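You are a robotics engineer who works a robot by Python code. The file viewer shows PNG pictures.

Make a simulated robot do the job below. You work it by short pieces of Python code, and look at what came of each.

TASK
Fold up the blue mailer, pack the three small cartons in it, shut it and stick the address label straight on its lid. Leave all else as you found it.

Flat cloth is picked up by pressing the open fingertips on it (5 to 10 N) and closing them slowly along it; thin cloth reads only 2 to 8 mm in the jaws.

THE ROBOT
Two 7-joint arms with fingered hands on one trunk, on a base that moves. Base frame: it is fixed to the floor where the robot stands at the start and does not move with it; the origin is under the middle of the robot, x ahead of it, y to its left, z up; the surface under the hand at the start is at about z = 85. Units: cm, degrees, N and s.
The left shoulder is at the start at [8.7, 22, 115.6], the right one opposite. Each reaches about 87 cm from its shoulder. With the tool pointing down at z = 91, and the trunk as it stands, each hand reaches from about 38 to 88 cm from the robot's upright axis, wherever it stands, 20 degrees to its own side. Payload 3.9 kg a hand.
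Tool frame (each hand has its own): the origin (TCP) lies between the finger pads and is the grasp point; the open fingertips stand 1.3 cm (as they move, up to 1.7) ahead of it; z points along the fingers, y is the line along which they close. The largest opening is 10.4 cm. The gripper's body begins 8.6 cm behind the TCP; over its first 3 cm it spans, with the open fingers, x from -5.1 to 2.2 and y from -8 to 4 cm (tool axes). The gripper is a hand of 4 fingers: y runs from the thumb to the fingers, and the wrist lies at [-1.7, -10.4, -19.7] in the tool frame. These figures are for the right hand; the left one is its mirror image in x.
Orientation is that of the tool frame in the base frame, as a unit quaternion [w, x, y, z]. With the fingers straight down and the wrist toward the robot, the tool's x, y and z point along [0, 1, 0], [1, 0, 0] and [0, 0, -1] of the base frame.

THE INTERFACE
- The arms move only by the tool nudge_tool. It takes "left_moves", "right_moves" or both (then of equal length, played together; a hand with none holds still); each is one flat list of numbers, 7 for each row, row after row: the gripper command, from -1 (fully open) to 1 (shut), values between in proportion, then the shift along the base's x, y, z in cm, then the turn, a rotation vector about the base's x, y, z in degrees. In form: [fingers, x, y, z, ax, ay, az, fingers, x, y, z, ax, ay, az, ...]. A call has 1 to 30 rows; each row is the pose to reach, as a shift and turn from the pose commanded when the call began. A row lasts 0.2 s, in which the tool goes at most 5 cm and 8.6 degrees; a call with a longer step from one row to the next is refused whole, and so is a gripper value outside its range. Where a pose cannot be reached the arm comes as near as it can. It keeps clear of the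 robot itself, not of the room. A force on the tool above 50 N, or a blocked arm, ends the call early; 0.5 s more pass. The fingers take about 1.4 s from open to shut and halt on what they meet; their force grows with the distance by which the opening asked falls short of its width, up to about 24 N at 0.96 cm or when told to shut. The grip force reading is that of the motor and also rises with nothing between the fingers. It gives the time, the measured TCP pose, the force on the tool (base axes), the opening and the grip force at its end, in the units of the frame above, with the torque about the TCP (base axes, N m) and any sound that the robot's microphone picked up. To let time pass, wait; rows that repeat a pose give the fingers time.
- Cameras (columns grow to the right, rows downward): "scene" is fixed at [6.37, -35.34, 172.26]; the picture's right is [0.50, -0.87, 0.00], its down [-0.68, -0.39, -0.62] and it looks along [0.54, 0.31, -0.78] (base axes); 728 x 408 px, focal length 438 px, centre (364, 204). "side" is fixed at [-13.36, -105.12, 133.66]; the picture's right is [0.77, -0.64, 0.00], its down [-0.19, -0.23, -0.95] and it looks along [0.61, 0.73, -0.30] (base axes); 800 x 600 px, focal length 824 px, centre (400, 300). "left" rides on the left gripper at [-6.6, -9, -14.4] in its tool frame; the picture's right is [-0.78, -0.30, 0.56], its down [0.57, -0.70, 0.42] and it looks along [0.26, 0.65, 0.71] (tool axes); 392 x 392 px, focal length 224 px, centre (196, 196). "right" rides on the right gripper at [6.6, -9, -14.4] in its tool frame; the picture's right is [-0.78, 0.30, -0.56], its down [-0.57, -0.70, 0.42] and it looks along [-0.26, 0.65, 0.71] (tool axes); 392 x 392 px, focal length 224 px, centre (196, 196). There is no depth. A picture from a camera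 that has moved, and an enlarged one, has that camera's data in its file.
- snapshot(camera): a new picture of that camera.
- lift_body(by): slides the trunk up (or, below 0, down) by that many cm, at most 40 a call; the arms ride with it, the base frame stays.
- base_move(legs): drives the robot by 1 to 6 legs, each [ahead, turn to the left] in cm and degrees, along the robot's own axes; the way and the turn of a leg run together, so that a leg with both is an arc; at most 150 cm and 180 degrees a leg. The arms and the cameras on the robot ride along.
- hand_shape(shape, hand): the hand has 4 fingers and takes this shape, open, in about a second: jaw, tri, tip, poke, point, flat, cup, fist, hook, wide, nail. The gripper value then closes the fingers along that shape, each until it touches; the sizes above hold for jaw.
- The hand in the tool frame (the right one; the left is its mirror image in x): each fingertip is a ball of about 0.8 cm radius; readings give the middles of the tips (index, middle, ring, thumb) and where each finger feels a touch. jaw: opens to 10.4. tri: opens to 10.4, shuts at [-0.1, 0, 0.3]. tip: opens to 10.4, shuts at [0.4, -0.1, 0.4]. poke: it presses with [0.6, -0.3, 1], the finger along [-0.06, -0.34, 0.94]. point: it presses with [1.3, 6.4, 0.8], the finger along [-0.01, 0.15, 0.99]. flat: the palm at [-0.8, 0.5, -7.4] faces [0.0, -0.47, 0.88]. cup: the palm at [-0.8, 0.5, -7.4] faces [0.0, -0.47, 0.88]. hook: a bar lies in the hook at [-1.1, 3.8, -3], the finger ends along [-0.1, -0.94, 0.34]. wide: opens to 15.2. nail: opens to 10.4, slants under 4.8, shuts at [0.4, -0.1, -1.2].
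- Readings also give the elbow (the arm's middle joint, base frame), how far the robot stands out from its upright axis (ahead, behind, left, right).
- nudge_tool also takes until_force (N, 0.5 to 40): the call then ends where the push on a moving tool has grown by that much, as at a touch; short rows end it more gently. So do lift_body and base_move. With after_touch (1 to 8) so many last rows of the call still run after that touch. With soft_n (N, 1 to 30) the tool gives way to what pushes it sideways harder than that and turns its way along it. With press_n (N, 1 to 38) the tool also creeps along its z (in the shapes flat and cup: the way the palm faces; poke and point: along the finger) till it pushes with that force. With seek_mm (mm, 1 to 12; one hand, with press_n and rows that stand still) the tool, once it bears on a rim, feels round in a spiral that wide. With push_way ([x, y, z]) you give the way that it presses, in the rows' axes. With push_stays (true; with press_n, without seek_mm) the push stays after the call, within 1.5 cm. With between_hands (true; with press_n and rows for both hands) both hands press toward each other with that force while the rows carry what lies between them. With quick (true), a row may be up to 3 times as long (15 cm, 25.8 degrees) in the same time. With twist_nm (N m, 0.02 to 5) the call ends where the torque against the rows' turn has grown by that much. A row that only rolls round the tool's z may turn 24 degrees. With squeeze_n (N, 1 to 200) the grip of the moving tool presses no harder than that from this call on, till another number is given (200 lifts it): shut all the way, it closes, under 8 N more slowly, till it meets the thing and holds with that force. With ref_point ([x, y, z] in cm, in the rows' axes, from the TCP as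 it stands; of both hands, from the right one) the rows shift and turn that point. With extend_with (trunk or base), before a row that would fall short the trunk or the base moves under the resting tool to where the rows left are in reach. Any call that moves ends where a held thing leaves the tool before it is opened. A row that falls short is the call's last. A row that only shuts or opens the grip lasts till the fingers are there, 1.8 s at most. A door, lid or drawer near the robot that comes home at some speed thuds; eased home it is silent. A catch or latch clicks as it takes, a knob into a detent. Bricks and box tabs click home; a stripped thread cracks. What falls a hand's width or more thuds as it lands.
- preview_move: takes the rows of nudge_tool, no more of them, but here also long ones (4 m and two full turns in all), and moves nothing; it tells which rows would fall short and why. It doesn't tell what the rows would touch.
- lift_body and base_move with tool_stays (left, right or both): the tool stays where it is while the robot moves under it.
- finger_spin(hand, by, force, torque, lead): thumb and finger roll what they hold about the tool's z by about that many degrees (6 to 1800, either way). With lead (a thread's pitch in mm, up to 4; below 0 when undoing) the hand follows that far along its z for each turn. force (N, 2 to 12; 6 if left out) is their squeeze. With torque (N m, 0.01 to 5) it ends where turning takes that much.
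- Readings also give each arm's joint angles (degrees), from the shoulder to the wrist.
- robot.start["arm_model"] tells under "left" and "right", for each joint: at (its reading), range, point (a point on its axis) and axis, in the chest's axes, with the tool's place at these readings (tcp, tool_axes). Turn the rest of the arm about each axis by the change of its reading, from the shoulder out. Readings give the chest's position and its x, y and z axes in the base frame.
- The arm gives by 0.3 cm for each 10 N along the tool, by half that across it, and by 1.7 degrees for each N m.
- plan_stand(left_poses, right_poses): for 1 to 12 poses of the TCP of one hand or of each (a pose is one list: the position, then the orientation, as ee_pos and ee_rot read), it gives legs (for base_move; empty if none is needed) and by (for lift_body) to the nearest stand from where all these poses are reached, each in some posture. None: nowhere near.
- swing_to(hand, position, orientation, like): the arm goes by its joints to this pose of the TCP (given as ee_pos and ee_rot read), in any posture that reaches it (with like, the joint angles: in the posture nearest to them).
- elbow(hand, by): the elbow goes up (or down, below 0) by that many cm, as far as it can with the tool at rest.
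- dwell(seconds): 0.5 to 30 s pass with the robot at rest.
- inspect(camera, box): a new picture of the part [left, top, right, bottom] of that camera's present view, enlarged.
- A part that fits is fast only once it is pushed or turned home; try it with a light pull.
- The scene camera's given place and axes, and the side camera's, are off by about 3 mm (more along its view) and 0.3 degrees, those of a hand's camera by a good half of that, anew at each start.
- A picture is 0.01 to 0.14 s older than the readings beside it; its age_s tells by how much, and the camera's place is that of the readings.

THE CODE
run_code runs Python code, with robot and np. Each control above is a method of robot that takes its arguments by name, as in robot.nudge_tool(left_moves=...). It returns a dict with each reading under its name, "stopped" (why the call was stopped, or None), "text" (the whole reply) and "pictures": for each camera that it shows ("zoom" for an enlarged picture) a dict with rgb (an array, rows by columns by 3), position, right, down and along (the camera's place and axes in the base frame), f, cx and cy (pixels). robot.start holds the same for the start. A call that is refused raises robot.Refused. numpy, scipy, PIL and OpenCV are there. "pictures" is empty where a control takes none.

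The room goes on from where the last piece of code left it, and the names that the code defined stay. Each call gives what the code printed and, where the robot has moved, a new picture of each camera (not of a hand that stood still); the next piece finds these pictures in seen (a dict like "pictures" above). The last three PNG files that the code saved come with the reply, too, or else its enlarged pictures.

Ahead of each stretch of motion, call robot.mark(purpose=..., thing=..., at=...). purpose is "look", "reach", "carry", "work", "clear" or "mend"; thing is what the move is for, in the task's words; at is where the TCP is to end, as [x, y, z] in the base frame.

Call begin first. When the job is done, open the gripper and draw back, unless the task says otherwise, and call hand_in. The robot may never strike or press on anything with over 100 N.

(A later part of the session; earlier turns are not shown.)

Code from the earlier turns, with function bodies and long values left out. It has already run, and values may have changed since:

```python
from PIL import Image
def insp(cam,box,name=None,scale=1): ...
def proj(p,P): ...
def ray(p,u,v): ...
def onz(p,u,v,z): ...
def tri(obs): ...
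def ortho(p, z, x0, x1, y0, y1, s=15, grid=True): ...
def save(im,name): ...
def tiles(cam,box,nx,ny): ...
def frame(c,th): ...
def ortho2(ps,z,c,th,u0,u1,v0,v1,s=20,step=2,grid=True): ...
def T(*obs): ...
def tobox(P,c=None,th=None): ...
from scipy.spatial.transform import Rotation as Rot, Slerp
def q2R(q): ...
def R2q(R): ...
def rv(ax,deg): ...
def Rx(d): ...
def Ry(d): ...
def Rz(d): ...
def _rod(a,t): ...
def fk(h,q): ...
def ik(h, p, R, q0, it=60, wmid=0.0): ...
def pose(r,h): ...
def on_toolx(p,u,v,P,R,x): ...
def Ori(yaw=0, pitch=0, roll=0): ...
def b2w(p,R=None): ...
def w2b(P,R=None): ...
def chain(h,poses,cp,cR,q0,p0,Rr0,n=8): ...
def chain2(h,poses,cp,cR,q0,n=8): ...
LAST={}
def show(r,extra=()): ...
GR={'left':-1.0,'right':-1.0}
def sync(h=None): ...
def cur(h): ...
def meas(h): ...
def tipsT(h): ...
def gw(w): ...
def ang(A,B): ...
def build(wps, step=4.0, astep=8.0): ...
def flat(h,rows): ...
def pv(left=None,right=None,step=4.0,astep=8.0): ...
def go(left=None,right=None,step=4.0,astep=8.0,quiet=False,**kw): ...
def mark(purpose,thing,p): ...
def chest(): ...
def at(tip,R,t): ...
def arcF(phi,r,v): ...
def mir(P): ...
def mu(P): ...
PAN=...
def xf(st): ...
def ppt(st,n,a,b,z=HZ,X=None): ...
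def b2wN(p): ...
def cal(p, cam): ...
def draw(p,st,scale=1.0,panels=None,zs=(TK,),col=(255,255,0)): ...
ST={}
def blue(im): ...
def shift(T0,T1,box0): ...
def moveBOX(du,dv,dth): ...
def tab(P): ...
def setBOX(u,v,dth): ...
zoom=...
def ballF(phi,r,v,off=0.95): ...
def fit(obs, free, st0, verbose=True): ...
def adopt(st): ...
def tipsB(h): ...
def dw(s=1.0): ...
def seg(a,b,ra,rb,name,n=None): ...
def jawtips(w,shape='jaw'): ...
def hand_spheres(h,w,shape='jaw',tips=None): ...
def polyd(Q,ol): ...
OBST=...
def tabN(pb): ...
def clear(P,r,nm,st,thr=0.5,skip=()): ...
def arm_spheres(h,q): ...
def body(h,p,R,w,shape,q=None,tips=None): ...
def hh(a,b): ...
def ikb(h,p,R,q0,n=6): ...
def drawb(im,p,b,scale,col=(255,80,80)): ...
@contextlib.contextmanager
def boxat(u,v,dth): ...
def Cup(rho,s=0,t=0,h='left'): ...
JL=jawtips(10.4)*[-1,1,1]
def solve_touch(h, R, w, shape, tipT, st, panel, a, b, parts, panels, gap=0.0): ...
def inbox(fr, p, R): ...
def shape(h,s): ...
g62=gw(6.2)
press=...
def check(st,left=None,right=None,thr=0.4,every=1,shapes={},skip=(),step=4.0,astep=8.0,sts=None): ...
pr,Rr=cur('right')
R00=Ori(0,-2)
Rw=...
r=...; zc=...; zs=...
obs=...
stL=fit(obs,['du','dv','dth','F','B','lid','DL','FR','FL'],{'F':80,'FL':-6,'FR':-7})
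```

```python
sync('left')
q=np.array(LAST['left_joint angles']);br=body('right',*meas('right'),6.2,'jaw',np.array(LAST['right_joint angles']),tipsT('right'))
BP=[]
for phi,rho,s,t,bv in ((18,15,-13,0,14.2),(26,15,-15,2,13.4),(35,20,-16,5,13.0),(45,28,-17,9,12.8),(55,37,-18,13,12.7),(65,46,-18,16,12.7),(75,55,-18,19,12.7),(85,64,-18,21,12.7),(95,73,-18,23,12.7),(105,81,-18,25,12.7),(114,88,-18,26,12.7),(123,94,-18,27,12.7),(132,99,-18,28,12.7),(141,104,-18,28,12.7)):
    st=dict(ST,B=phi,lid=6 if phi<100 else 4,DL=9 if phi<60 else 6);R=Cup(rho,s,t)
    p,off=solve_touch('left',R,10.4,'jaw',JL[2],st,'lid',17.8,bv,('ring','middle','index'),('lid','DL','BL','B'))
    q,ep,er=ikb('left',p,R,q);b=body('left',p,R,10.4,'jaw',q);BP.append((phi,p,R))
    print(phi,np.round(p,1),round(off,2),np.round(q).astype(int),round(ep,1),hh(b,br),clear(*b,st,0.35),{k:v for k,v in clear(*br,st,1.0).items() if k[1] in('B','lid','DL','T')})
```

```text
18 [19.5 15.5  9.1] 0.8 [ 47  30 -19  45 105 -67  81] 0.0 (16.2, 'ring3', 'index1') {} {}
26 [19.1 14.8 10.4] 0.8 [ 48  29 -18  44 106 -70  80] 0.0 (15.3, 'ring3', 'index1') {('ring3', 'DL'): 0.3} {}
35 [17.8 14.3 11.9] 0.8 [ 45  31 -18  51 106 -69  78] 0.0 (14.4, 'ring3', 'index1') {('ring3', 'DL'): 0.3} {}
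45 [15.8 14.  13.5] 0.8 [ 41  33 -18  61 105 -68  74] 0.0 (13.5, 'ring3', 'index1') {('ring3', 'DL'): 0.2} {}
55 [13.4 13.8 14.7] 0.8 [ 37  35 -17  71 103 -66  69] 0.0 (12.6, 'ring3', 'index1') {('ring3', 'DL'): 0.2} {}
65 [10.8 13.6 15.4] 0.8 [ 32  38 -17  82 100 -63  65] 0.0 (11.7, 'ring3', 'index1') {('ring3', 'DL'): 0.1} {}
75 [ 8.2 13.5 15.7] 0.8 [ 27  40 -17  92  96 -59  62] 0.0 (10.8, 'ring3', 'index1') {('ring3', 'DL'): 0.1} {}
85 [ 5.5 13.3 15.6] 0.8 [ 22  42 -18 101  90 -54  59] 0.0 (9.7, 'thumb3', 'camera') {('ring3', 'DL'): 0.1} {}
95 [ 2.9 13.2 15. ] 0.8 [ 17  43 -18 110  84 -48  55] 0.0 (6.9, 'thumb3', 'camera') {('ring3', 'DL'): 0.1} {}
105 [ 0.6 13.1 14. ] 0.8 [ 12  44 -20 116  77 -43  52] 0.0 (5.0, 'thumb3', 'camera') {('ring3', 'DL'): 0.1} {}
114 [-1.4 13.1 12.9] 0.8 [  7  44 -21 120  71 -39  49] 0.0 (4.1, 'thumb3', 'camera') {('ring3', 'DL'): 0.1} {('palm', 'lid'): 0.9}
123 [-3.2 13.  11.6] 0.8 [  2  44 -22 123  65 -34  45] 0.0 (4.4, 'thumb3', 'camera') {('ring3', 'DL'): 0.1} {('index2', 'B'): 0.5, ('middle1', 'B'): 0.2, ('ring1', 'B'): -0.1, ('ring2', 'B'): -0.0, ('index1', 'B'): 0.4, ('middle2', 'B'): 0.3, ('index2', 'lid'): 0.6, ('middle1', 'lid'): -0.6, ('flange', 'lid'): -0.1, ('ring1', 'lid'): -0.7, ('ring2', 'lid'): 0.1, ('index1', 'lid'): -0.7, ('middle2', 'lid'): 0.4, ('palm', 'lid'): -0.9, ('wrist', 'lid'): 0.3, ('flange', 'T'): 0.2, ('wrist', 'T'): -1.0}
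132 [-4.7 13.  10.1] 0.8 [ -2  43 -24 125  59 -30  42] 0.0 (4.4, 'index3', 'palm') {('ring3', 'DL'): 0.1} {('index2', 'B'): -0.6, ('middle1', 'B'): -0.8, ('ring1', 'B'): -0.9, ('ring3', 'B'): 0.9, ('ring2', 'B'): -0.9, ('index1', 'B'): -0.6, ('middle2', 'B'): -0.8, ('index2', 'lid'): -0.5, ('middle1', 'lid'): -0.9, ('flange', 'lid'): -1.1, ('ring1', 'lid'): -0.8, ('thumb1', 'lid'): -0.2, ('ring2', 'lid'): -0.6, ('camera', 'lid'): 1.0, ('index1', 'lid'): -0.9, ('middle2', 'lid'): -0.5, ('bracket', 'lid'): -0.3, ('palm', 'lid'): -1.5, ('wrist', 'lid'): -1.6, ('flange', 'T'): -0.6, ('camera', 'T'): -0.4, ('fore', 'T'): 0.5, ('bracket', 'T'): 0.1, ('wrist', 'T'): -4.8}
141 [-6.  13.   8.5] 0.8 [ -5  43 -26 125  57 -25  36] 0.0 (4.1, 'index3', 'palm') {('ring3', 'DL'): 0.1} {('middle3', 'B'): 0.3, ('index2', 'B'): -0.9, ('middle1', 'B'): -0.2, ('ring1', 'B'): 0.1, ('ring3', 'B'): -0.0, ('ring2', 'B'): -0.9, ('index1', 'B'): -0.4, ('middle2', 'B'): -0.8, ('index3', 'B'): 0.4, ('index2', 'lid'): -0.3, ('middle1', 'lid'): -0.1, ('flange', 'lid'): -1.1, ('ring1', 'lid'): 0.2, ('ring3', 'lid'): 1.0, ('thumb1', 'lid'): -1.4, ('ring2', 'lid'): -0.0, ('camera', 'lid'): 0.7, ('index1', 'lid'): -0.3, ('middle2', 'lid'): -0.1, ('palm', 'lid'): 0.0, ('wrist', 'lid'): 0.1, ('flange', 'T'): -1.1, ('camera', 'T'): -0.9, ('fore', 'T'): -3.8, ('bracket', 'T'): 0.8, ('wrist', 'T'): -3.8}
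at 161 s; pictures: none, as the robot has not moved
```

```python
Lw=[(p,R,-1,2 if phi<30 else 1) for phi,p,R in BP if phi<=65]
mark('work','blue mailer',Lw[-1][0])
r=pv(left=Lw,astep=8.4)
if 'every row' in r['text']:
    r=go(left=Lw+[(Lw[-1][0],Lw[-1][1],-1,2)])
    stp=dict(ST,B=65,lid=6,DL=6)
    zs=zoom('side',[8,0,10],430);save(draw(zs,stp,1.7),'a.png')
```

```text
11 rows: every row is in reach
t 165.1 stopped: None
left p [10.83 13.56 15.42] F [ 2.5  0.6 -2. ] w 9.33 g 0.1 q [ 33  40 -20  82 102 -60  65]
    tips [[14.69, 11.32, 13.04], [14.22, 11.62, 10.62], [12.84, 12.59, 8.79], [6.63, 15.3, 19.42]]
right p [-1.7   3.1   1.53] F [-2.2 -2.8 25.4] w 6.13 g 0.1 q [ 40  40 -65 108  20 -68  64]
    tips [[2.06, 4.11, 1.15], [2.21, 2.0, 1.16], [2.2, -0.23, 1.53], [-5.71, 3.1, 1.19]]
  > left_mean force : [1.88, 0.79, -1.37]
  > left_touch : [[-0.87, 4.3, 0.79], None, [3.61, 5.43, 0.21], None]
  > right_mean force : [-2.12, -2.72, 24.43]
  > right_still pressing with : 24
  > right_touch : [None, [-1.14, 3.88, 1.28], None, [0.36, -4.55, 1.25]]
  > left joints allow a turn about the tool's z of : [90.0, -70.0]
at 166 s; pictures: scene, left, side, a.png
```

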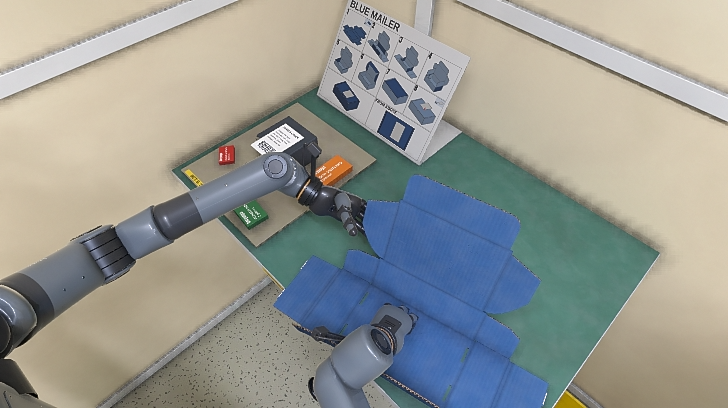

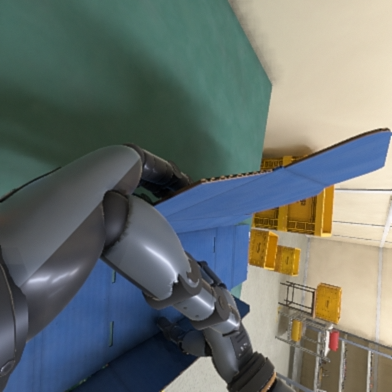

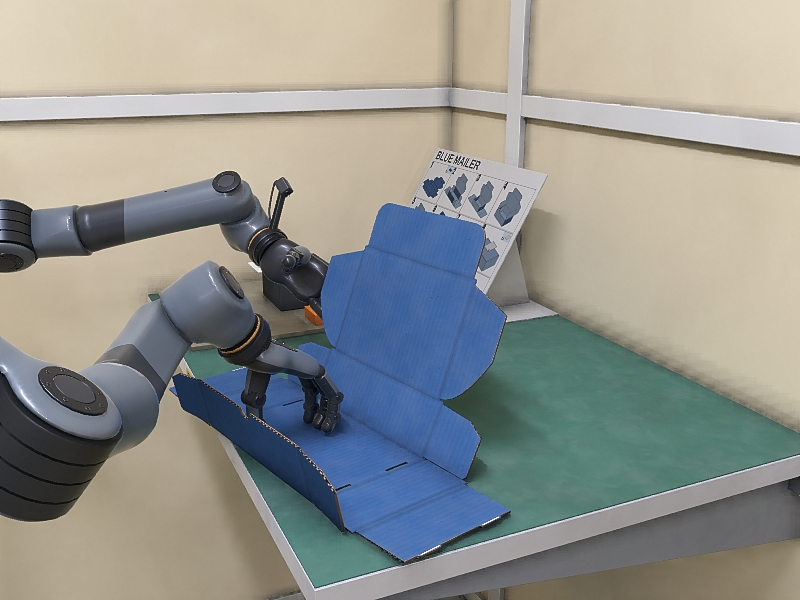

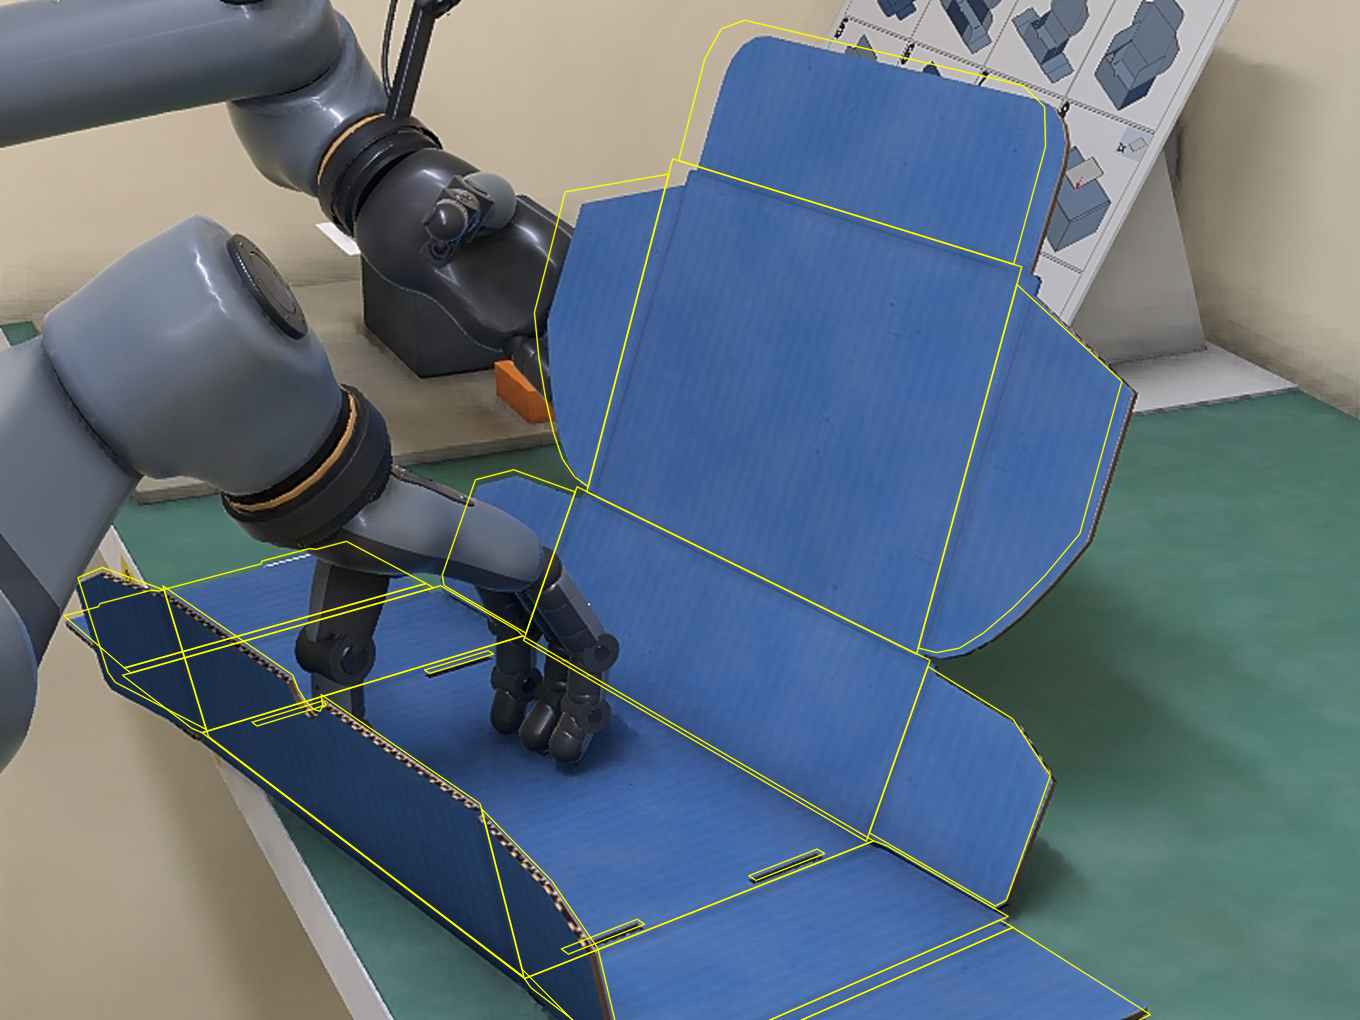

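```python
st141=dict(ST,B=140,lid=3,DL=5)
bl=body('left',BP[-1][1],BP[-1][2],10.4,'jaw',np.array([-5,43,-26,125,57,-25,36.]))
q0=np.array(LAST['right_joint angles'])
for u,v,pit,w in ((-5.8,1,15,0),(-5.8,1,22,0),(-5.8,1,30,0),(-6.0,1,38,0),(-5,1,30,0),(-5,1,40,0)):
    R=Ori(0,pit);P,r_,nm=hand_spheres('right',w,'jaw');p=np.array([u,v,0.]);p[2]=0.3-((P@R.T)[:,2]-r_).min()
    q,ep,_=ikb('right',p,R,q0);b=body('right',p,R,w,'jaw',q)
    print(u,pit,np.round(p,1),np.round(q).astype(int),round(ep,1),hh(b,bl),clear(*b,st141,0.6,skip=('table',)))
print('stop in front')
for u,v,z,pit,w in ((-9.6,3,2.2,35,0),(-9.6,3,2.2,45,0),(-9.6,3,2.5,55,0)):
    R=Ori(0,pit);p=np.array([u,v,z]);q,ep,_=ikb('right',p,R,q0);b=body('right',p,R,w,'jaw',q)
    print(u,pit,np.round(q).astype(int),round(ep,1),hh(b,bl),clear(*b,st141,0.6))
```

```text
-5.8 15 [-5.8  1.   1.6] [ 27  48 -66 118  -7 -60  75] 0.0 (7.4, 'index1', 'index3') {('middle3', 'base'): 0.3, ('index3', 'base'): 0.3, ('thumb3', 'base'): 0.0, ('thumb2', 'F'): -1.0, ('thumb1', 'F'): -0.7, ('thumb3', 'F'): -0.8, ('ring1', 'lid'): -0.7, ('middle1', 'lid'): -0.6, ('palm', 'lid'): -0.9, ('index1', 'lid'): -0.7, ('flange', 'T'): -0.4, ('wrist', 'T'): -0.7}
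-5.8 22 [-5.8  1.   1.7] [ 23  48 -66 116 -19 -55  80] 0.0 (7.8, 'index1', 'index3') {('middle3', 'base'): 0.5, ('index3', 'base'): 0.5, ('thumb3', 'base'): 0.0, ('thumb2', 'F'): -1.0, ('thumb1', 'F'): -0.0, ('thumb3', 'F'): -0.9, ('ring1', 'lid'): -0.2, ('middle1', 'lid'): -0.1, ('palm', 'lid'): -0.4, ('index1', 'lid'): -0.2}
-5.8 30 [-5.8  1.   1.8] [ 18  47 -65 113 -35 -51  88] 0.0 (8.4, 'index1', 'index3') {('thumb3', 'base'): 0.0, ('thumb2', 'F'): -0.9, ('thumb1', 'F'): 0.5, ('thumb3', 'F'): -0.9, ('ring1', 'lid'): 0.5, ('middle1', 'lid'): 0.6, ('palm', 'lid'): 0.4, ('index1', 'lid'): 0.5}
-6.0 38 [-6.   1.   1.9] [ 14  46 -63 109 -51 -47  98] 0.0 (8.9, 'index1', 'index3') {('thumb3', 'base'): 0.0, ('thumb2', 'F'): -0.9, ('thumb3', 'F'): -0.9}
-5 30 [-5.   1.   1.8] [ 19  46 -65 112 -34 -50  88] 0.0 (7.9, 'index1', 'index3') {('thumb3', 'base'): 0.0, ('thumb2', 'F'): -1.0, ('thumb1', 'F'): -0.3, ('thumb3', 'F'): -0.2, ('ring1', 'lid'): 0.0, ('middle1', 'lid'): 0.1, ('palm', 'lid'): -0.1, ('index1', 'lid'): 0.0}
-5 40 [-5.   1.   1.9] [ 14  45 -62 107 -54 -46 100] 0.0 (8.5, 'index1', 'index3') {('thumb2', 'base'): 0.5, ('thumb3', 'base'): 0.0, ('thumb2', 'F'): -1.0, ('thumb1', 'F'): 0.2, ('palm', 'F'): 0.5, ('thumb3', 'F'): -0.3}
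stop in front
-9.6 35 [ 14  48 -68 116 -48 -54  94] 0.0 (9.0, 'index1', 'thumb3') {('middle3', 'F'): -0.8, ('index2', 'F'): -0.9, ('middle1', 'F'): -0.9, ('ring1', 'F'): -0.5, ('ring3', 'F'): -0.8, ('ring2', 'F'): -0.8, ('index1', 'F'): -0.9, ('middle2', 'F'): -0.8, ('index3', 'F'): -0.8}
-9.6 45 [ 10  46 -67 110 -67 -51 108] 0.0 (8.9, 'index1', 'thumb3') {('middle3', 'F'): -0.8, ('index2', 'F'): -0.6, ('middle1', 'F'): -0.6, ('ring1', 'F'): -0.3, ('ring3', 'F'): -0.7, ('ring2', 'F'): -0.7, ('index1', 'F'): -0.3, ('middle2', 'F'): -0.8, ('index3', 'F'): -0.6}
-9.6 55 [ 10  45 -67 104 -83 -54 121] 0.0 (9.0, 'index1', 'thumb3') {('middle3', 'F'): -0.7, ('index2', 'F'): -0.4, ('middle1', 'F'): 0.0, ('ring1', 'F'): 0.4, ('ring3', 'F'): -0.4, ('ring2', 'F'): -0.4, ('index1', 'F'): 0.4, ('middle2', 'F'): -0.6, ('index3', 'F'): -0.7}
at 166 s; pictures: none, as the robot has not moved
```

```python
Lw=[(p,R,-1,1) for phi,p,R in BP if 65<phi<=114]
Lw[-1]=(Lw[-1][0]+[-0.3,0,-0.35],Lw[-1][1],-1,1)
mark('work','blue mailer',Lw[-1][0])
r=go(left=Lw+[(Lw[-1][0],Lw[-1][1],-1,2)])
pr,Rr=cur('right');print(np.round(pr,2))
mark('clear','blue mailer',[-3,3,3.2])
r=go(right=[([-1.8,3,1.3],Rr,None,2),([-2.0,3,2.3],Rr,None,2),([-2.6,3,3.2],Ori(0,3),gw(4.5),2)])
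stp=dict(ST,B=115,lid=4,DL=5)
zs=zoom('side',[3,0,10],430);save(draw(zs,stp,1.7),'a.png')
```

```text
t 170.1 stopped: None
left p [-1.79 13.18 12.56] F [ 1.1 -0.4  1. ] w 9.64 g 0.0 q [  7  47 -23 121  70 -35  51]
    tips [[3.65, 10.65, 13.34], [4.02, 11.43, 11.29], [4.35, 12.77, 9.21], [-7.7, 14.97, 12.68]]
right p [-1.72  3.09  1.51] F [-0.5 -2.4 23.9] w 6.04 g 0.1 q [ 40  40 -65 108  20 -68  64]
    tips [[2.05, 4.08, 1.14], [2.19, 1.97, 1.14], [2.17, -0.26, 1.51], [-5.73, 3.11, 1.16]]
  > left_mean force : [1.18, 0.44, 1.49]
  > left_touch : [None, None, [3.65, 5.56, 0.26], None]
  > right_mean force : [-1.36, -2.72, 23.27]
  > right_still pressing with : 24
  > right_touch : [None, [-1.26, 3.84, 1.24], None, [0.34, -4.54, 1.19]]
  > left joints allow a turn about the tool's z of : [200.0, -140.0]
[-1.84  3.15  0.09]
t 172.1 stopped: None
left p [-1.47 12.89 12.39] F [ 0.1 -0.2 -0.3] w 9.64 g 0.0 q [  7  47 -23 121  70 -35  51]
    tips [[3.97, 10.35, 13.14], [4.32, 11.14, 11.08], [4.42, 12.48, 8.98], [-7.38, 14.69, 12.54]]
right p [-2.57  2.97  3.28] F [-0.5  0.7 -0.1] w 3.61 g 0.1 q [ 39  42 -64 113  16 -69  66]
    tips [[0.07, 3.85, 3.06], [0.31, 1.85, 3.07], [0.59, -0.24, 3.35], [-4.51, 3.13, 2.97]]
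  > right joints allow a turn about the tool's z of : [70.0, -230.0]
at 173 s; pictures: scene, right, left, side, a.png
```

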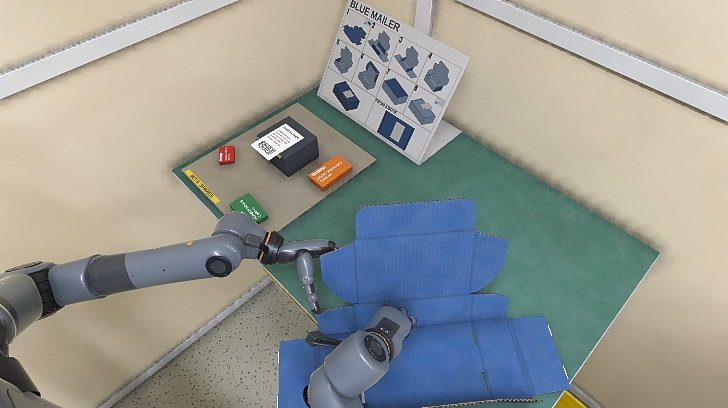

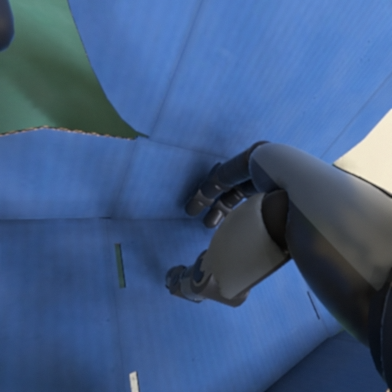

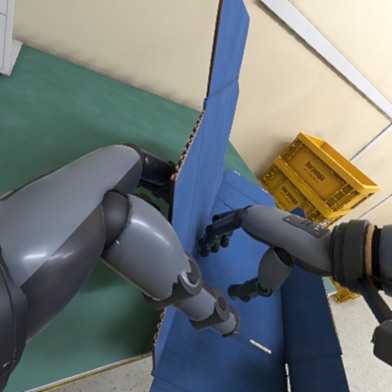

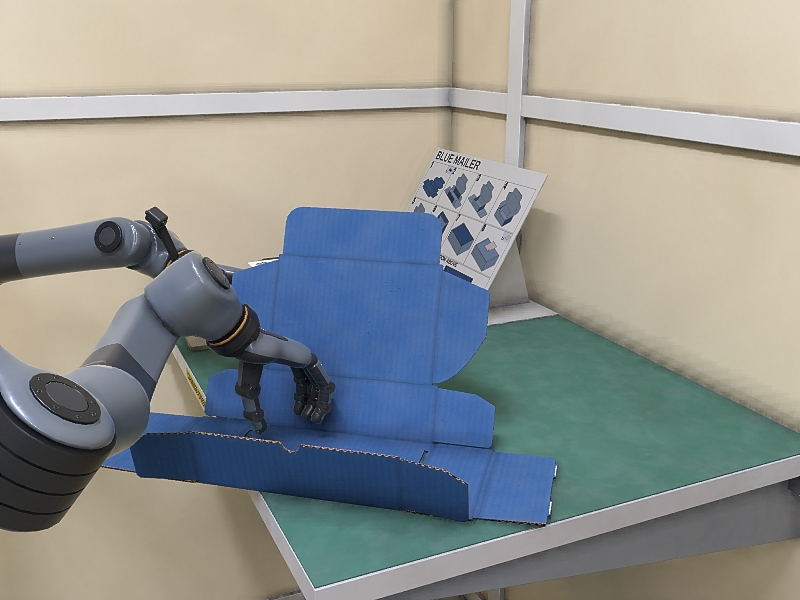

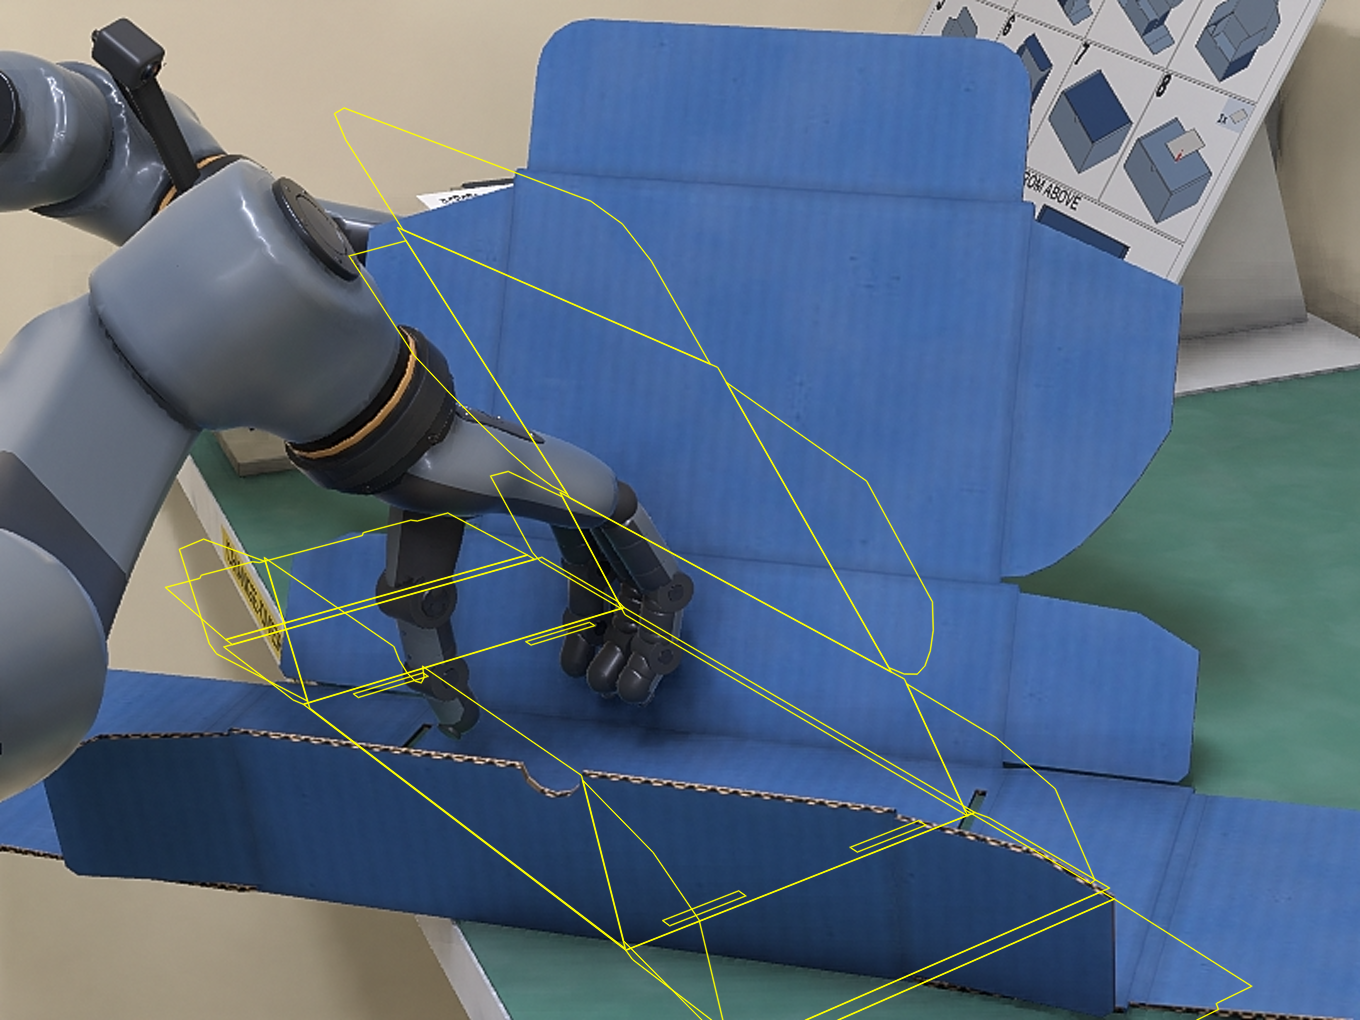

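```python
zs=insp('side',[90,190,580,560],'a.png',1.7);zc=insp('scene',[255,185,590,408],'b.png',1.8)
```

```text
at 177 s; pictures: a.png, b.png
```

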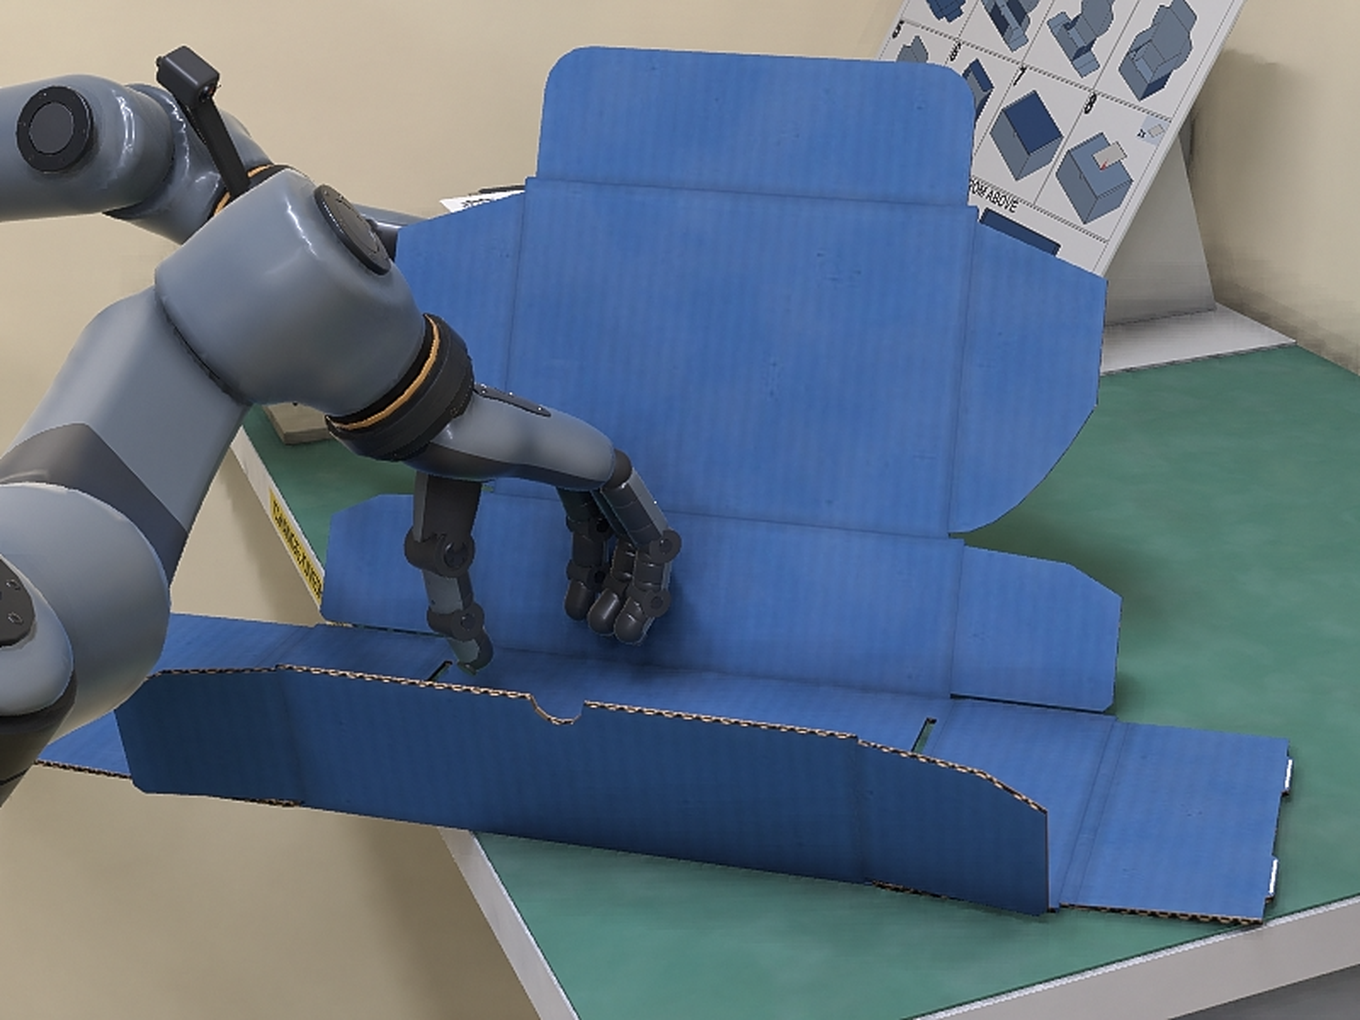

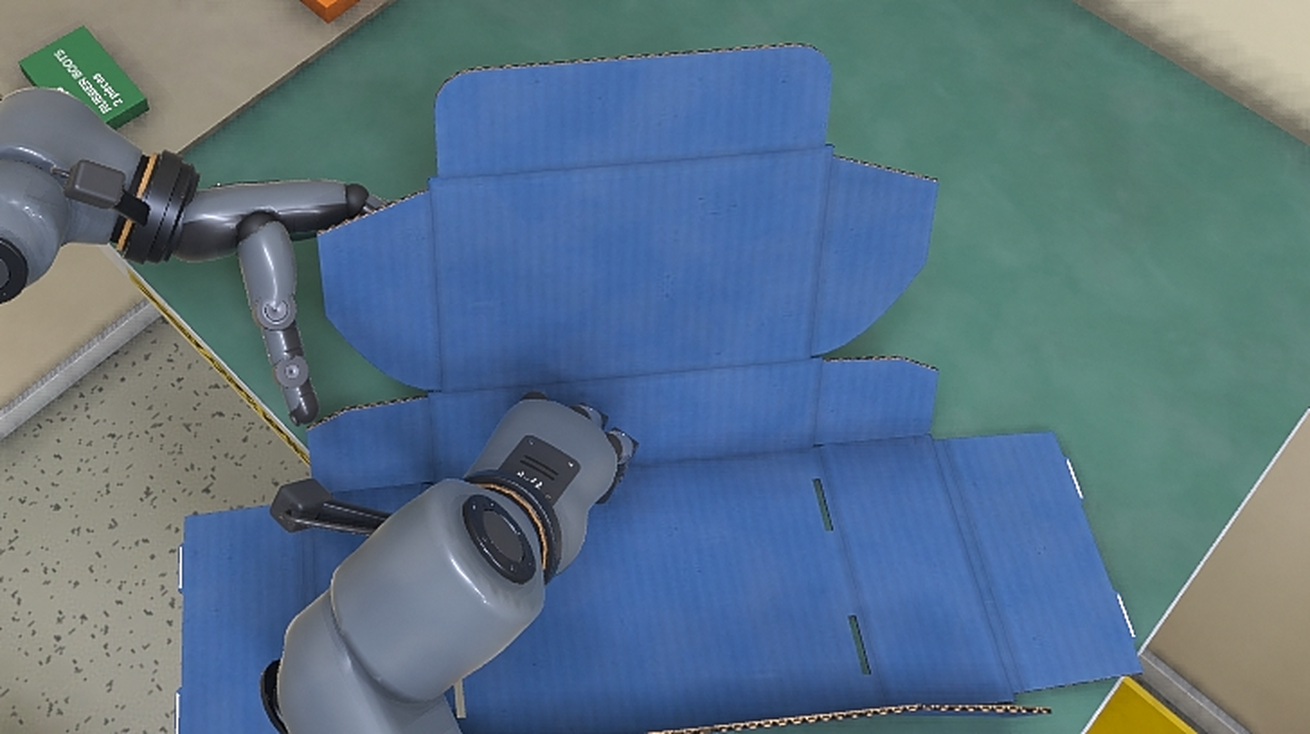

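```python
obs=[(zs,1.7,1289,739,'Ri',7.4,-27.55,.3),(zs,1.7,1262,919,'Ri',-7.4,-27.55,.3),(zs,1.7,1108,281,'DR',27.95,-17.7,.3),(zs,1.7,1121,596,'BR',13.5,-19.6,.3),(zs,1.7,400,231,'DL',27.95,17.7,.3),(zs,1.7,949,696,'base',7.95,-12.3,.3),(zs,1.7,978,208,'lid',30.85,-11.3,.3),(zs,1.7,527,178,'lid',30.85,11.3,.3),(zs,1.7,857,736,'F',-15.3,-12.08,.15),(zs,1.7,1047,810,'FR',-13.5,-19.6,.15),(zs,1.7,279,665,'F',-15.3,12.08,.15),(zs,1.7,332,514,'BL',13.5,19.6,.3),(zs,1.7,964,539,'B',15.35,-12.08,.3),
(zc,1.8,1055,432,'Ri',7.4,-27.55,.3),(zc,1.8,1140,673,'Ri',-7.4,-27.55,.3),(zc,1.8,186,516,'Li',7.4,27.55,.3),(zc,1.8,938,182,'DR',27.95,-17.7,.3),(zc,1.8,308,429,'BL',13.5,19.6,.3),(zc,1.8,938,371,'BR',13.5,-19.6,.3),(zc,1.8,814,446,'base',7.95,-12.3,.3),(zc,1.8,318,236,'DL',27.95,17.7,.3),(zc,1.8,833,146,'lid',30.85,-11.3,.3),(zc,1.8,429,179,'lid',30.85,11.3,.3)]
stL=fit(obs,['du','dv','dth','F','B','lid','DL','FR'],dict(ST,dth=38,du=-6,B=60,lid=2,DL=2))
adopt(stL);print(np.round(tipsB('left'),2),np.round(tipsB('right'),2))
def com(st):
    X=xf(st);M=0;C=np.zeros(3)
    for n,(par,ol,_,_) in PAN.items():
        A=np.array(ol);x,y=A.T;x2,y2=np.roll(x,-1),np.roll(y,-1);cr=x*y2-x2*y;a=cr.sum()/2
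        c=np.array([((x+x2)*cr).sum(),((y+y2)*cr).sum()])/(6*a);C+=abs(a)*ppt(st,n,*c,X=X);M+=abs(a)
    return C/M,M
print(com(ST),'table',tab(b2w(com(ST)[0])))
for h,w in(('left',10.4),('right',3.6)): print(h,np.round(meas(h)[0],1),clear(*body(h,*meas(h),w,'jaw',np.array(LAST[h+'_joint angles']),tipsT(h)),ST,1.5))
```

```text
{'du': -2.28, 'dv': -5.14, 'dth': 37.07, 'F': 78.81, 'B': 64.04, 'lid': 4.31, 'DL': 1.35, 'FR': -6.15} res [0.17 0.25 0.29 0.15 0.38 0.23 0.22 0.21 0.1  0.02 0.22 0.13 0.1  0.15
 0.23 0.14 0.17 0.12 0.11 0.22 0.13 0.05 0.05]
box in table frame [-12.41  -7.38] 51.2 robot in box frame [-27.6  50.8  37.7]
[[14.32  8.6  13.14]
 [15.08  9.02 11.08]
 [15.97 10.03  8.98]
 [ 7.88 18.9  12.54]] [[7.29 5.76 3.06]
 [6.28 4.02 3.07]
 [5.24 2.18 3.35]
 [3.2  7.95 2.97]]
(array([ 4.75453349e+00, -1.39031965e-04,  6.07461125e+00]), np.float64(2053.0170000000003)) table [-9.43024179 -3.67024025  6.07461125]
left [11.5 13.9 12.4] {('middle3', 'lid'): 1.1, ('index2', 'lid'): 0.3, ('index3', 'lid'): -0.4, ('index1', 'lid'): 1.2, ('index2', 'DL'): 0.9, ('thumb1', 'DL'): 1.5, ('index1', 'DL'): 1.2, ('index3', 'DL'): 1.2, ('palm', 'DL'): 1.3}
right [4.7 6.6 3.3] {('index2', 'B'): 1.0, ('index3', 'B'): 0.9}
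at 177 s; pictures: none, as the robot has not moved
```

```python
st141=dict(ST,B=139,lid=3,DL=5)
qL=np.array(LAST['left_joint angles'])
for phi,p,R in BP[6:]:
    qL,ep,_=ikb('left',p,R,qL);print(phi,np.round(qL).astype(int),round(ep,1))
bl=body('left',BP[-1][1],BP[-1][2],10.4,'jaw',qL)
q0=np.array(LAST['right_joint angles']);JR=jawtips(10.4)
for u,v,yaw,pit,w in ((-3,3,0,10,10.4),(-3,3,0,15,10.4),(-2.5,3,0,18,10.4),(-3.5,3,0,12,10.4),(-2,3,0,22,10.4),(-3.5,3,0,18,8),(-4,3,0,22,6),(-4.5,3,0,25,4)):
    R=Ori(yaw,pit);p=at([u,v,1.05],R,jawtips(w)[1])
    q,ep,_=ikb('right',p,R,q0);b=body('right',p,R,w,'jaw',q)
    print(u,pit,w,np.round(p,1),np.round(q).astype(int),round(ep,1),hh(b,bl),{k:v for k,v in clear(*b,st141,0.5).items() if k[1]!='base' and not(k[1]=='table' and k[0][:4]!='thum')})
```

```text
75 [-12   9 -27 133   9 -52 109] 0.0
85 [-14   9 -33 133  -2 -51 107] 0.0
95 [-15   8 -39 132 -15 -49 105] 0.0
105 [-17   7 -44 129 -27 -47 104] 0.0
114 [-20   6 -48 126 -38 -44 105] 0.0
123 [-22   5 -50 122 -49 -41 107] 0.0
132 [-24   5 -52 118 -59 -38 110] 0.0
141 [-24   5 -52 114 -70 -36 118] 0.0
-3 10 10.4 [-9.   4.1  0.4] [ 34  79 -72 124  38 -18  27] 0.0 (6.4, 'index1', 'index3') {('palm', 'F'): 0.2}
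-3 15 10.4 [-8.9  4.1 -0.1] [ 29  78 -71 121  25 -10  35] 0.0 (6.8, 'index1', 'index3') {('ring1', 'F'): 0.4, ('middle1', 'F'): 0.3, ('palm', 'F'): -0.4, ('index1', 'F'): 0.4}
-2.5 18 10.4 [-8.3  4.1 -0.4] [ 26  76 -68 119  18  -6  40] 0.0 (6.7, 'index1', 'index3') {('ring1', 'F'): 0.4, ('middle1', 'F'): 0.4, ('palm', 'F'): -0.7, ('index1', 'F'): 0.4}
-3.5 12 10.4 [-9.4  4.1  0.2] [ 32  79 -72 124  33 -14  30] 0.0 (6.9, 'index1', 'index3') {('ring1', 'F'): 0.5, ('middle1', 'F'): 0.3, ('palm', 'F'): -0.1, ('index1', 'F'): 0.4}
-2 22 10.4 [-7.7  4.1 -0.8] [ 20  73 -63 115   8  -2  46] 0.0 (6.7, 'index1', 'middle3') {('ring1', 'F'): 0.4, ('middle1', 'F'): 0.4, ('palm', 'F'): -1.2, ('index1', 'F'): 0.3}
-3.5 18 8 [-8.2  4.1 -0. ] [ 26  76 -68 119  19  -7  40] 0.0 (6.5, 'index1', 'index3') {('palm', 'F'): -0.4}
-4 22 6 [-7.7  4.1  0. ] [ 20  74 -63 116  10  -2  45] 0.0 (6.6, 'index1', 'index3') {('palm', 'F'): -0.4}
-4.5 25 4 [-7.2  4.1  0.2] [ 16  71 -59 114   4   0  48] 0.0 (6.6, 'index1', 'index3') {('palm', 'F'): -0.3, ('thumb3', 'table'): -0.2}
at 177 s; pictures: none, as the robot has not moved
```

```python
sync()
pr,Rr=cur('right');pl,Rl=cur('left')
Rhd=Ori(-10,11);phd=at([-2.9,3,1.05],Rhd,JR[1])
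Rw=[(pr+[-1.5,0.3,3],Ori(-33,4),gw(4),1),([0,6.2,10],Ori(-26,6),gw(6),2),([-6.5,5.4,10.3],Ori(-16,9),-1,2),([-8.6,5.1,8],Rhd,-1,1),(phd+[0,0,0.7],Rhd,-1,3)]
check(ST,right=Rw,thr=0.6);r=pv(right=Rw)
br=body('right',phd,Rhd,10.4,'jaw',ikb('right',phd,Rhd,np.array(LAST['right_joint angles']))[0])
qL=np.array(LAST['left_joint angles']);BP2=[]
for phi in (70,80,90,100,110,120,129,136,141):
    st=dict(ST,B=phi,lid=4,DL=1.5);R=Ry(-(phi-64)*0.25)@Rl
    p,off=solve_touch('left',R,10.4,'jaw',JL[2],st,'B',7.95+max(6.2,9.0-(phi-64)*0.08),10.5,('ring3','middle3','index3'),('lid','B'))
    qL,ep,_=ikb('left',p,R,qL);b=body('left',p,R,10.4,'jaw',qL);BP2.append((phi,p,R))
    print(phi,np.round(p,1),round(off,1),np.round(qL).astype(int),round(ep,1),hh(b,br),clear(*b,st,0.6),{k:v for k,v in clear(*br,st,1.0).items() if k[1] in('B','lid','DL','T')})
```

```text
end q {'right': [17, 72, -56, 127, 22, -29, 39]}
9 rows: every row is in reach
70 [ 9.8 14.4 10.1] 3.7 [  4  45 -26 121  64 -33  51] 0.0 (16.2, 'thumb3', 'index1') {('index3', 'lid'): 0.0} {}
80 [ 7.8 14.4 10.2] 3.3 [  3  44 -28 124  56 -34  55] 0.0 (14.7, 'index3', 'index1') {('index3', 'lid'): 0.0} {}
90 [ 6.  14.4  9.9] 2.9 [  1  41 -30 126  47 -35  57] 0.0 (12.9, 'index3', 'index1') {('index3', 'lid'): 0.0} {}
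100 [ 4.3 14.4  9.3] 2.4 [  0  38 -32 127  40 -36  58] 0.0 (11.1, 'index3', 'index1') {('middle3', 'lid'): 0.5, ('index3', 'lid'): 0.0} {}
110 [ 2.5 14.4  9. ] 1.8 [ -2  35 -34 128  33 -38  59] 0.0 (9.5, 'index3', 'index1') {('middle3', 'B'): 0.5, ('middle3', 'lid'): 0.3, ('index3', 'lid'): 0.0} {}
120 [ 0.8 14.4  8.4] 1.3 [ -3  33 -36 129  26 -38  59] 0.0 (7.9, 'index3', 'index1') {('middle3', 'B'): 0.4, ('ring3', 'B'): 0.5, ('middle3', 'lid'): 0.0, ('index3', 'lid'): 0.0} {}
129 [-0.4 14.4  7.6] 1.0 [ -5  31 -38 128  21 -39  58] 0.0 (6.6, 'index3', 'index1') {('middle3', 'B'): 0.5, ('ring3', 'B'): 0.2, ('middle3', 'lid'): 0.0, ('index3', 'lid'): 0.3} {}
136 [-1.3 14.4  6.9] 0.8 [ -6  29 -40 128  17 -38  58] 0.0 (5.6, 'index3', 'index1') {('middle3', 'B'): 0.5, ('ring3', 'B'): 0.0, ('middle3', 'lid'): 0.0, ('index3', 'lid'): 0.5} {}
141 [-1.7 14.4  6.5] 0.8 [ -6  28 -41 127  15 -38  58] 0.0 (5.1, 'index3', 'index1') {('ring3', 'B'): 0.1, ('middle3', 'lid'): 0.2} {('palm', 'lid'): 1.0, ('flange', 'T'): 0.5, ('wrist', 'T'): 0.2}
at 179 s; pictures: scene, side
```

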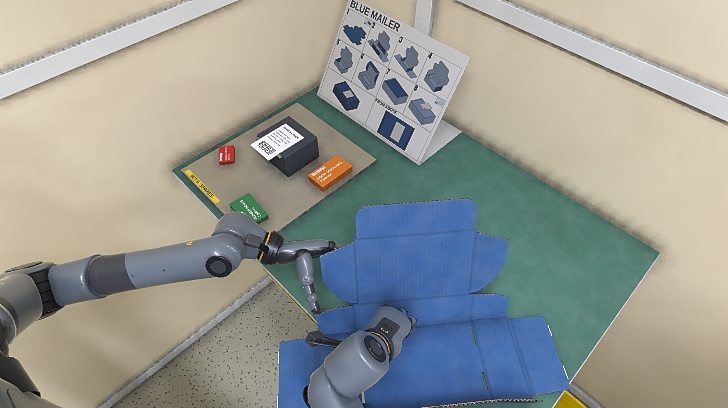

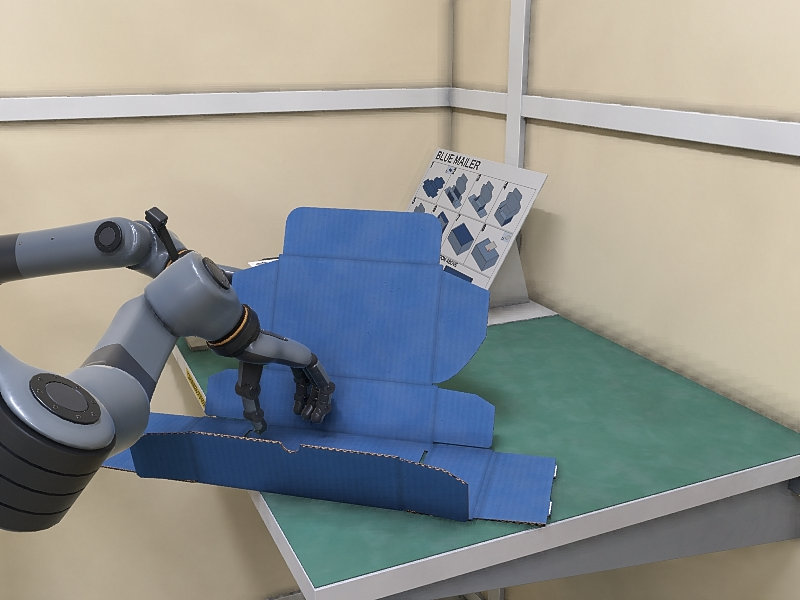

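```python
print(OBST)
p1=robot.snapshot(camera='scene')['pictures']['scene'];p2=robot.snapshot(camera='side')['pictures']['side']
Image.fromarray(p1['rgb']).resize((1456,816),Image.LANCZOS).save('a.png');Image.fromarray(p2['rgb']).save('b.png')
```

```text
{'tray': ([-20.2, 37.3, 0], [21, 73, 0.85]), 'green': ([-17.6, 41.7, 0], [-11.2, 51.3, 2.3]), 'orange': ([2.7, 38.7, 0], [13.4, 44.6, 2.8]), 'disp': ([-4, 48.5, 0], [10.4, 60.3, 9.2]), 'red': ([-9, 63, 0], [-3.5, 71.5, 1.8]), 'table': ([-21.05, -29.6, -3], [47, 74, 0]), 'sheet': ([27, 26.5, 0], [46, 72, 27]), 'wallL': ([-150, 75, -90], [60, 90, 200]), 'wallB': ([47.5, -100, -90], [60, 90, 200])}
at 182 s; pictures: a.png, b.png
```

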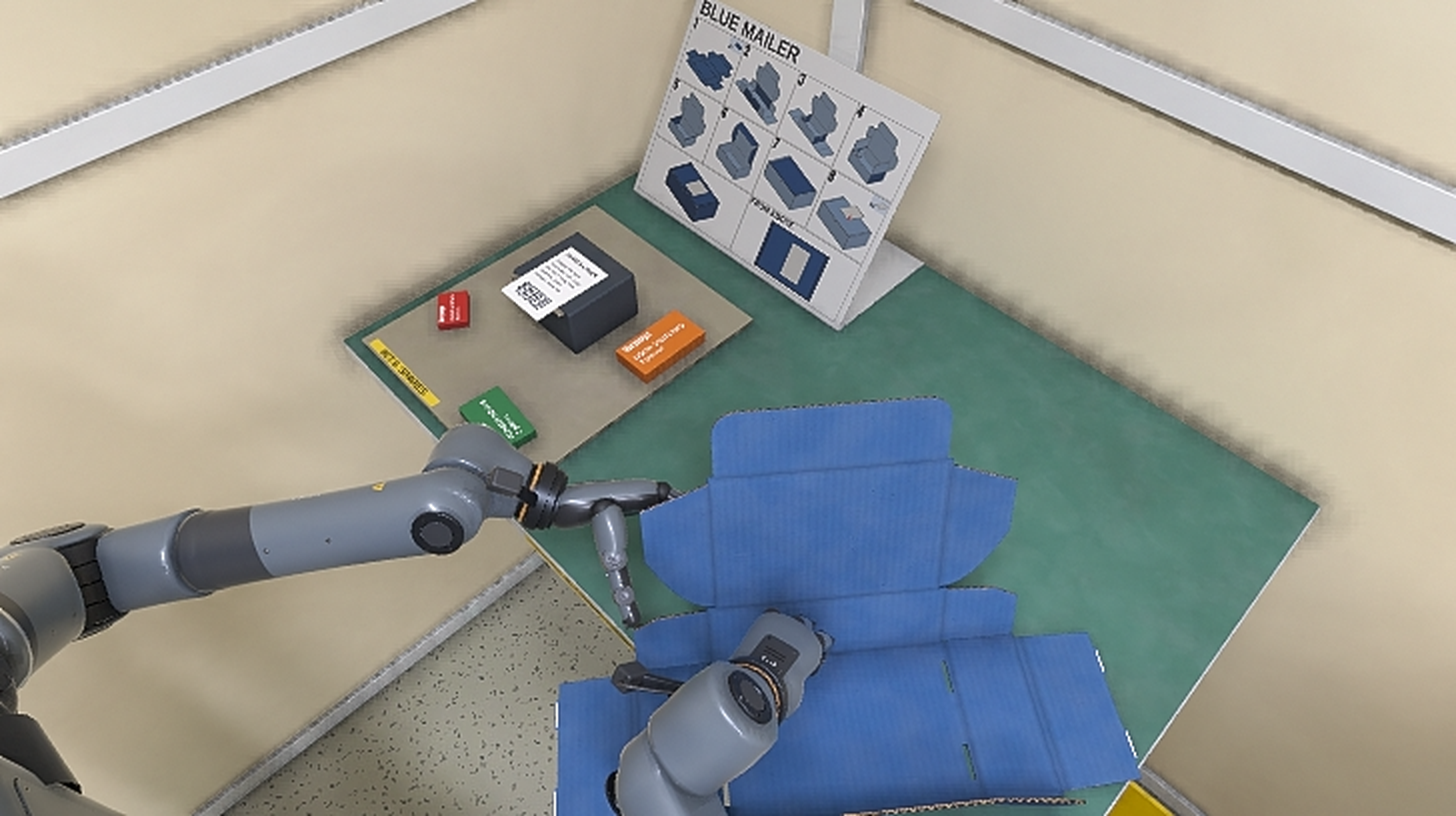

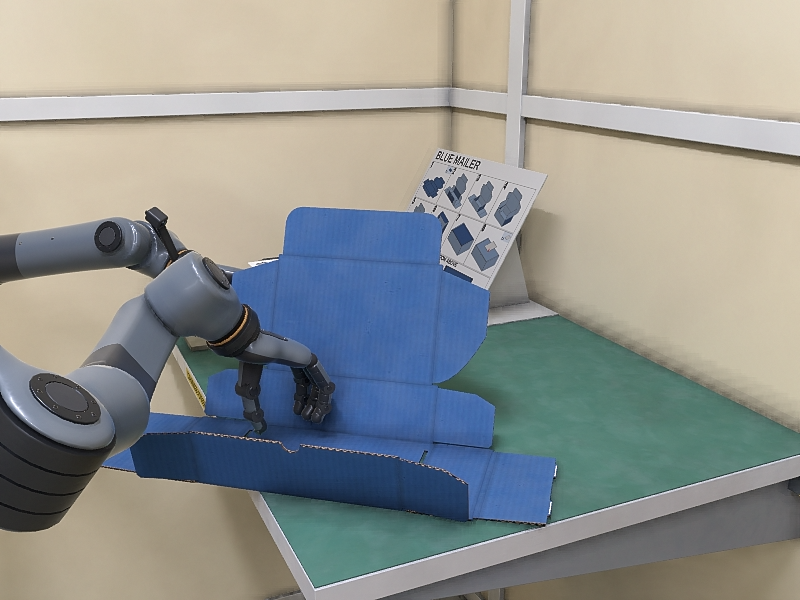

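```python
qR,ep,er=ikb('right',phd,Rhd,np.array(LAST['right_joint angles']))
bR=body('right',phd-[0,0,0.7],Rhd,10.4,'jaw',qR)
for phi,p,R in BP2:
    st=dict(ST);st['B']=phi
    print(phi,clear(*bR,st,1.5,skip=('base','table','F')), np.round(R[:,2],2),np.round(R[:,1],2))
pv(left=[(p,R,None,1) for phi,p,R in BP2])
print(LAST['left_joint angles'],LAST['right_joint angles'])
print(phd)
```

```text
70 {} [-0.73 -0.51 -0.45] [ 0.58 -0.82 -0.02]
80 {} [-0.71 -0.51 -0.48] [ 0.58 -0.82  0.01]
90 {} [-0.69 -0.51 -0.51] [ 0.58 -0.82  0.03]
100 {} [-0.67 -0.51 -0.54] [ 0.58 -0.82  0.06]
110 {} [-0.64 -0.51 -0.57] [ 0.57 -0.82  0.08]
120 {} [-0.62 -0.51 -0.6 ] [ 0.57 -0.82  0.11]
129 {} [-0.59 -0.51 -0.62] [ 0.56 -0.82  0.13]
136 {} [-0.57 -0.51 -0.64] [ 0.56 -0.82  0.15]
141 {('palm', 'lid'): 1.5, ('flange', 'T'): 1.0, ('wrist', 'T'): 0.5} [-0.56 -0.51 -0.65] [ 0.56 -0.82  0.16]
9 rows: every row is in reach
[6.8, 47.2, -23.4, 120.9, 70.1, -35.0, 50.9] [38.8, 42.0, -64.4, 113.2, 16.0, -69.2, 66.1]
[-8.56364992  5.14608636  0.32124562]
at 184 s; pictures: scene, side
```

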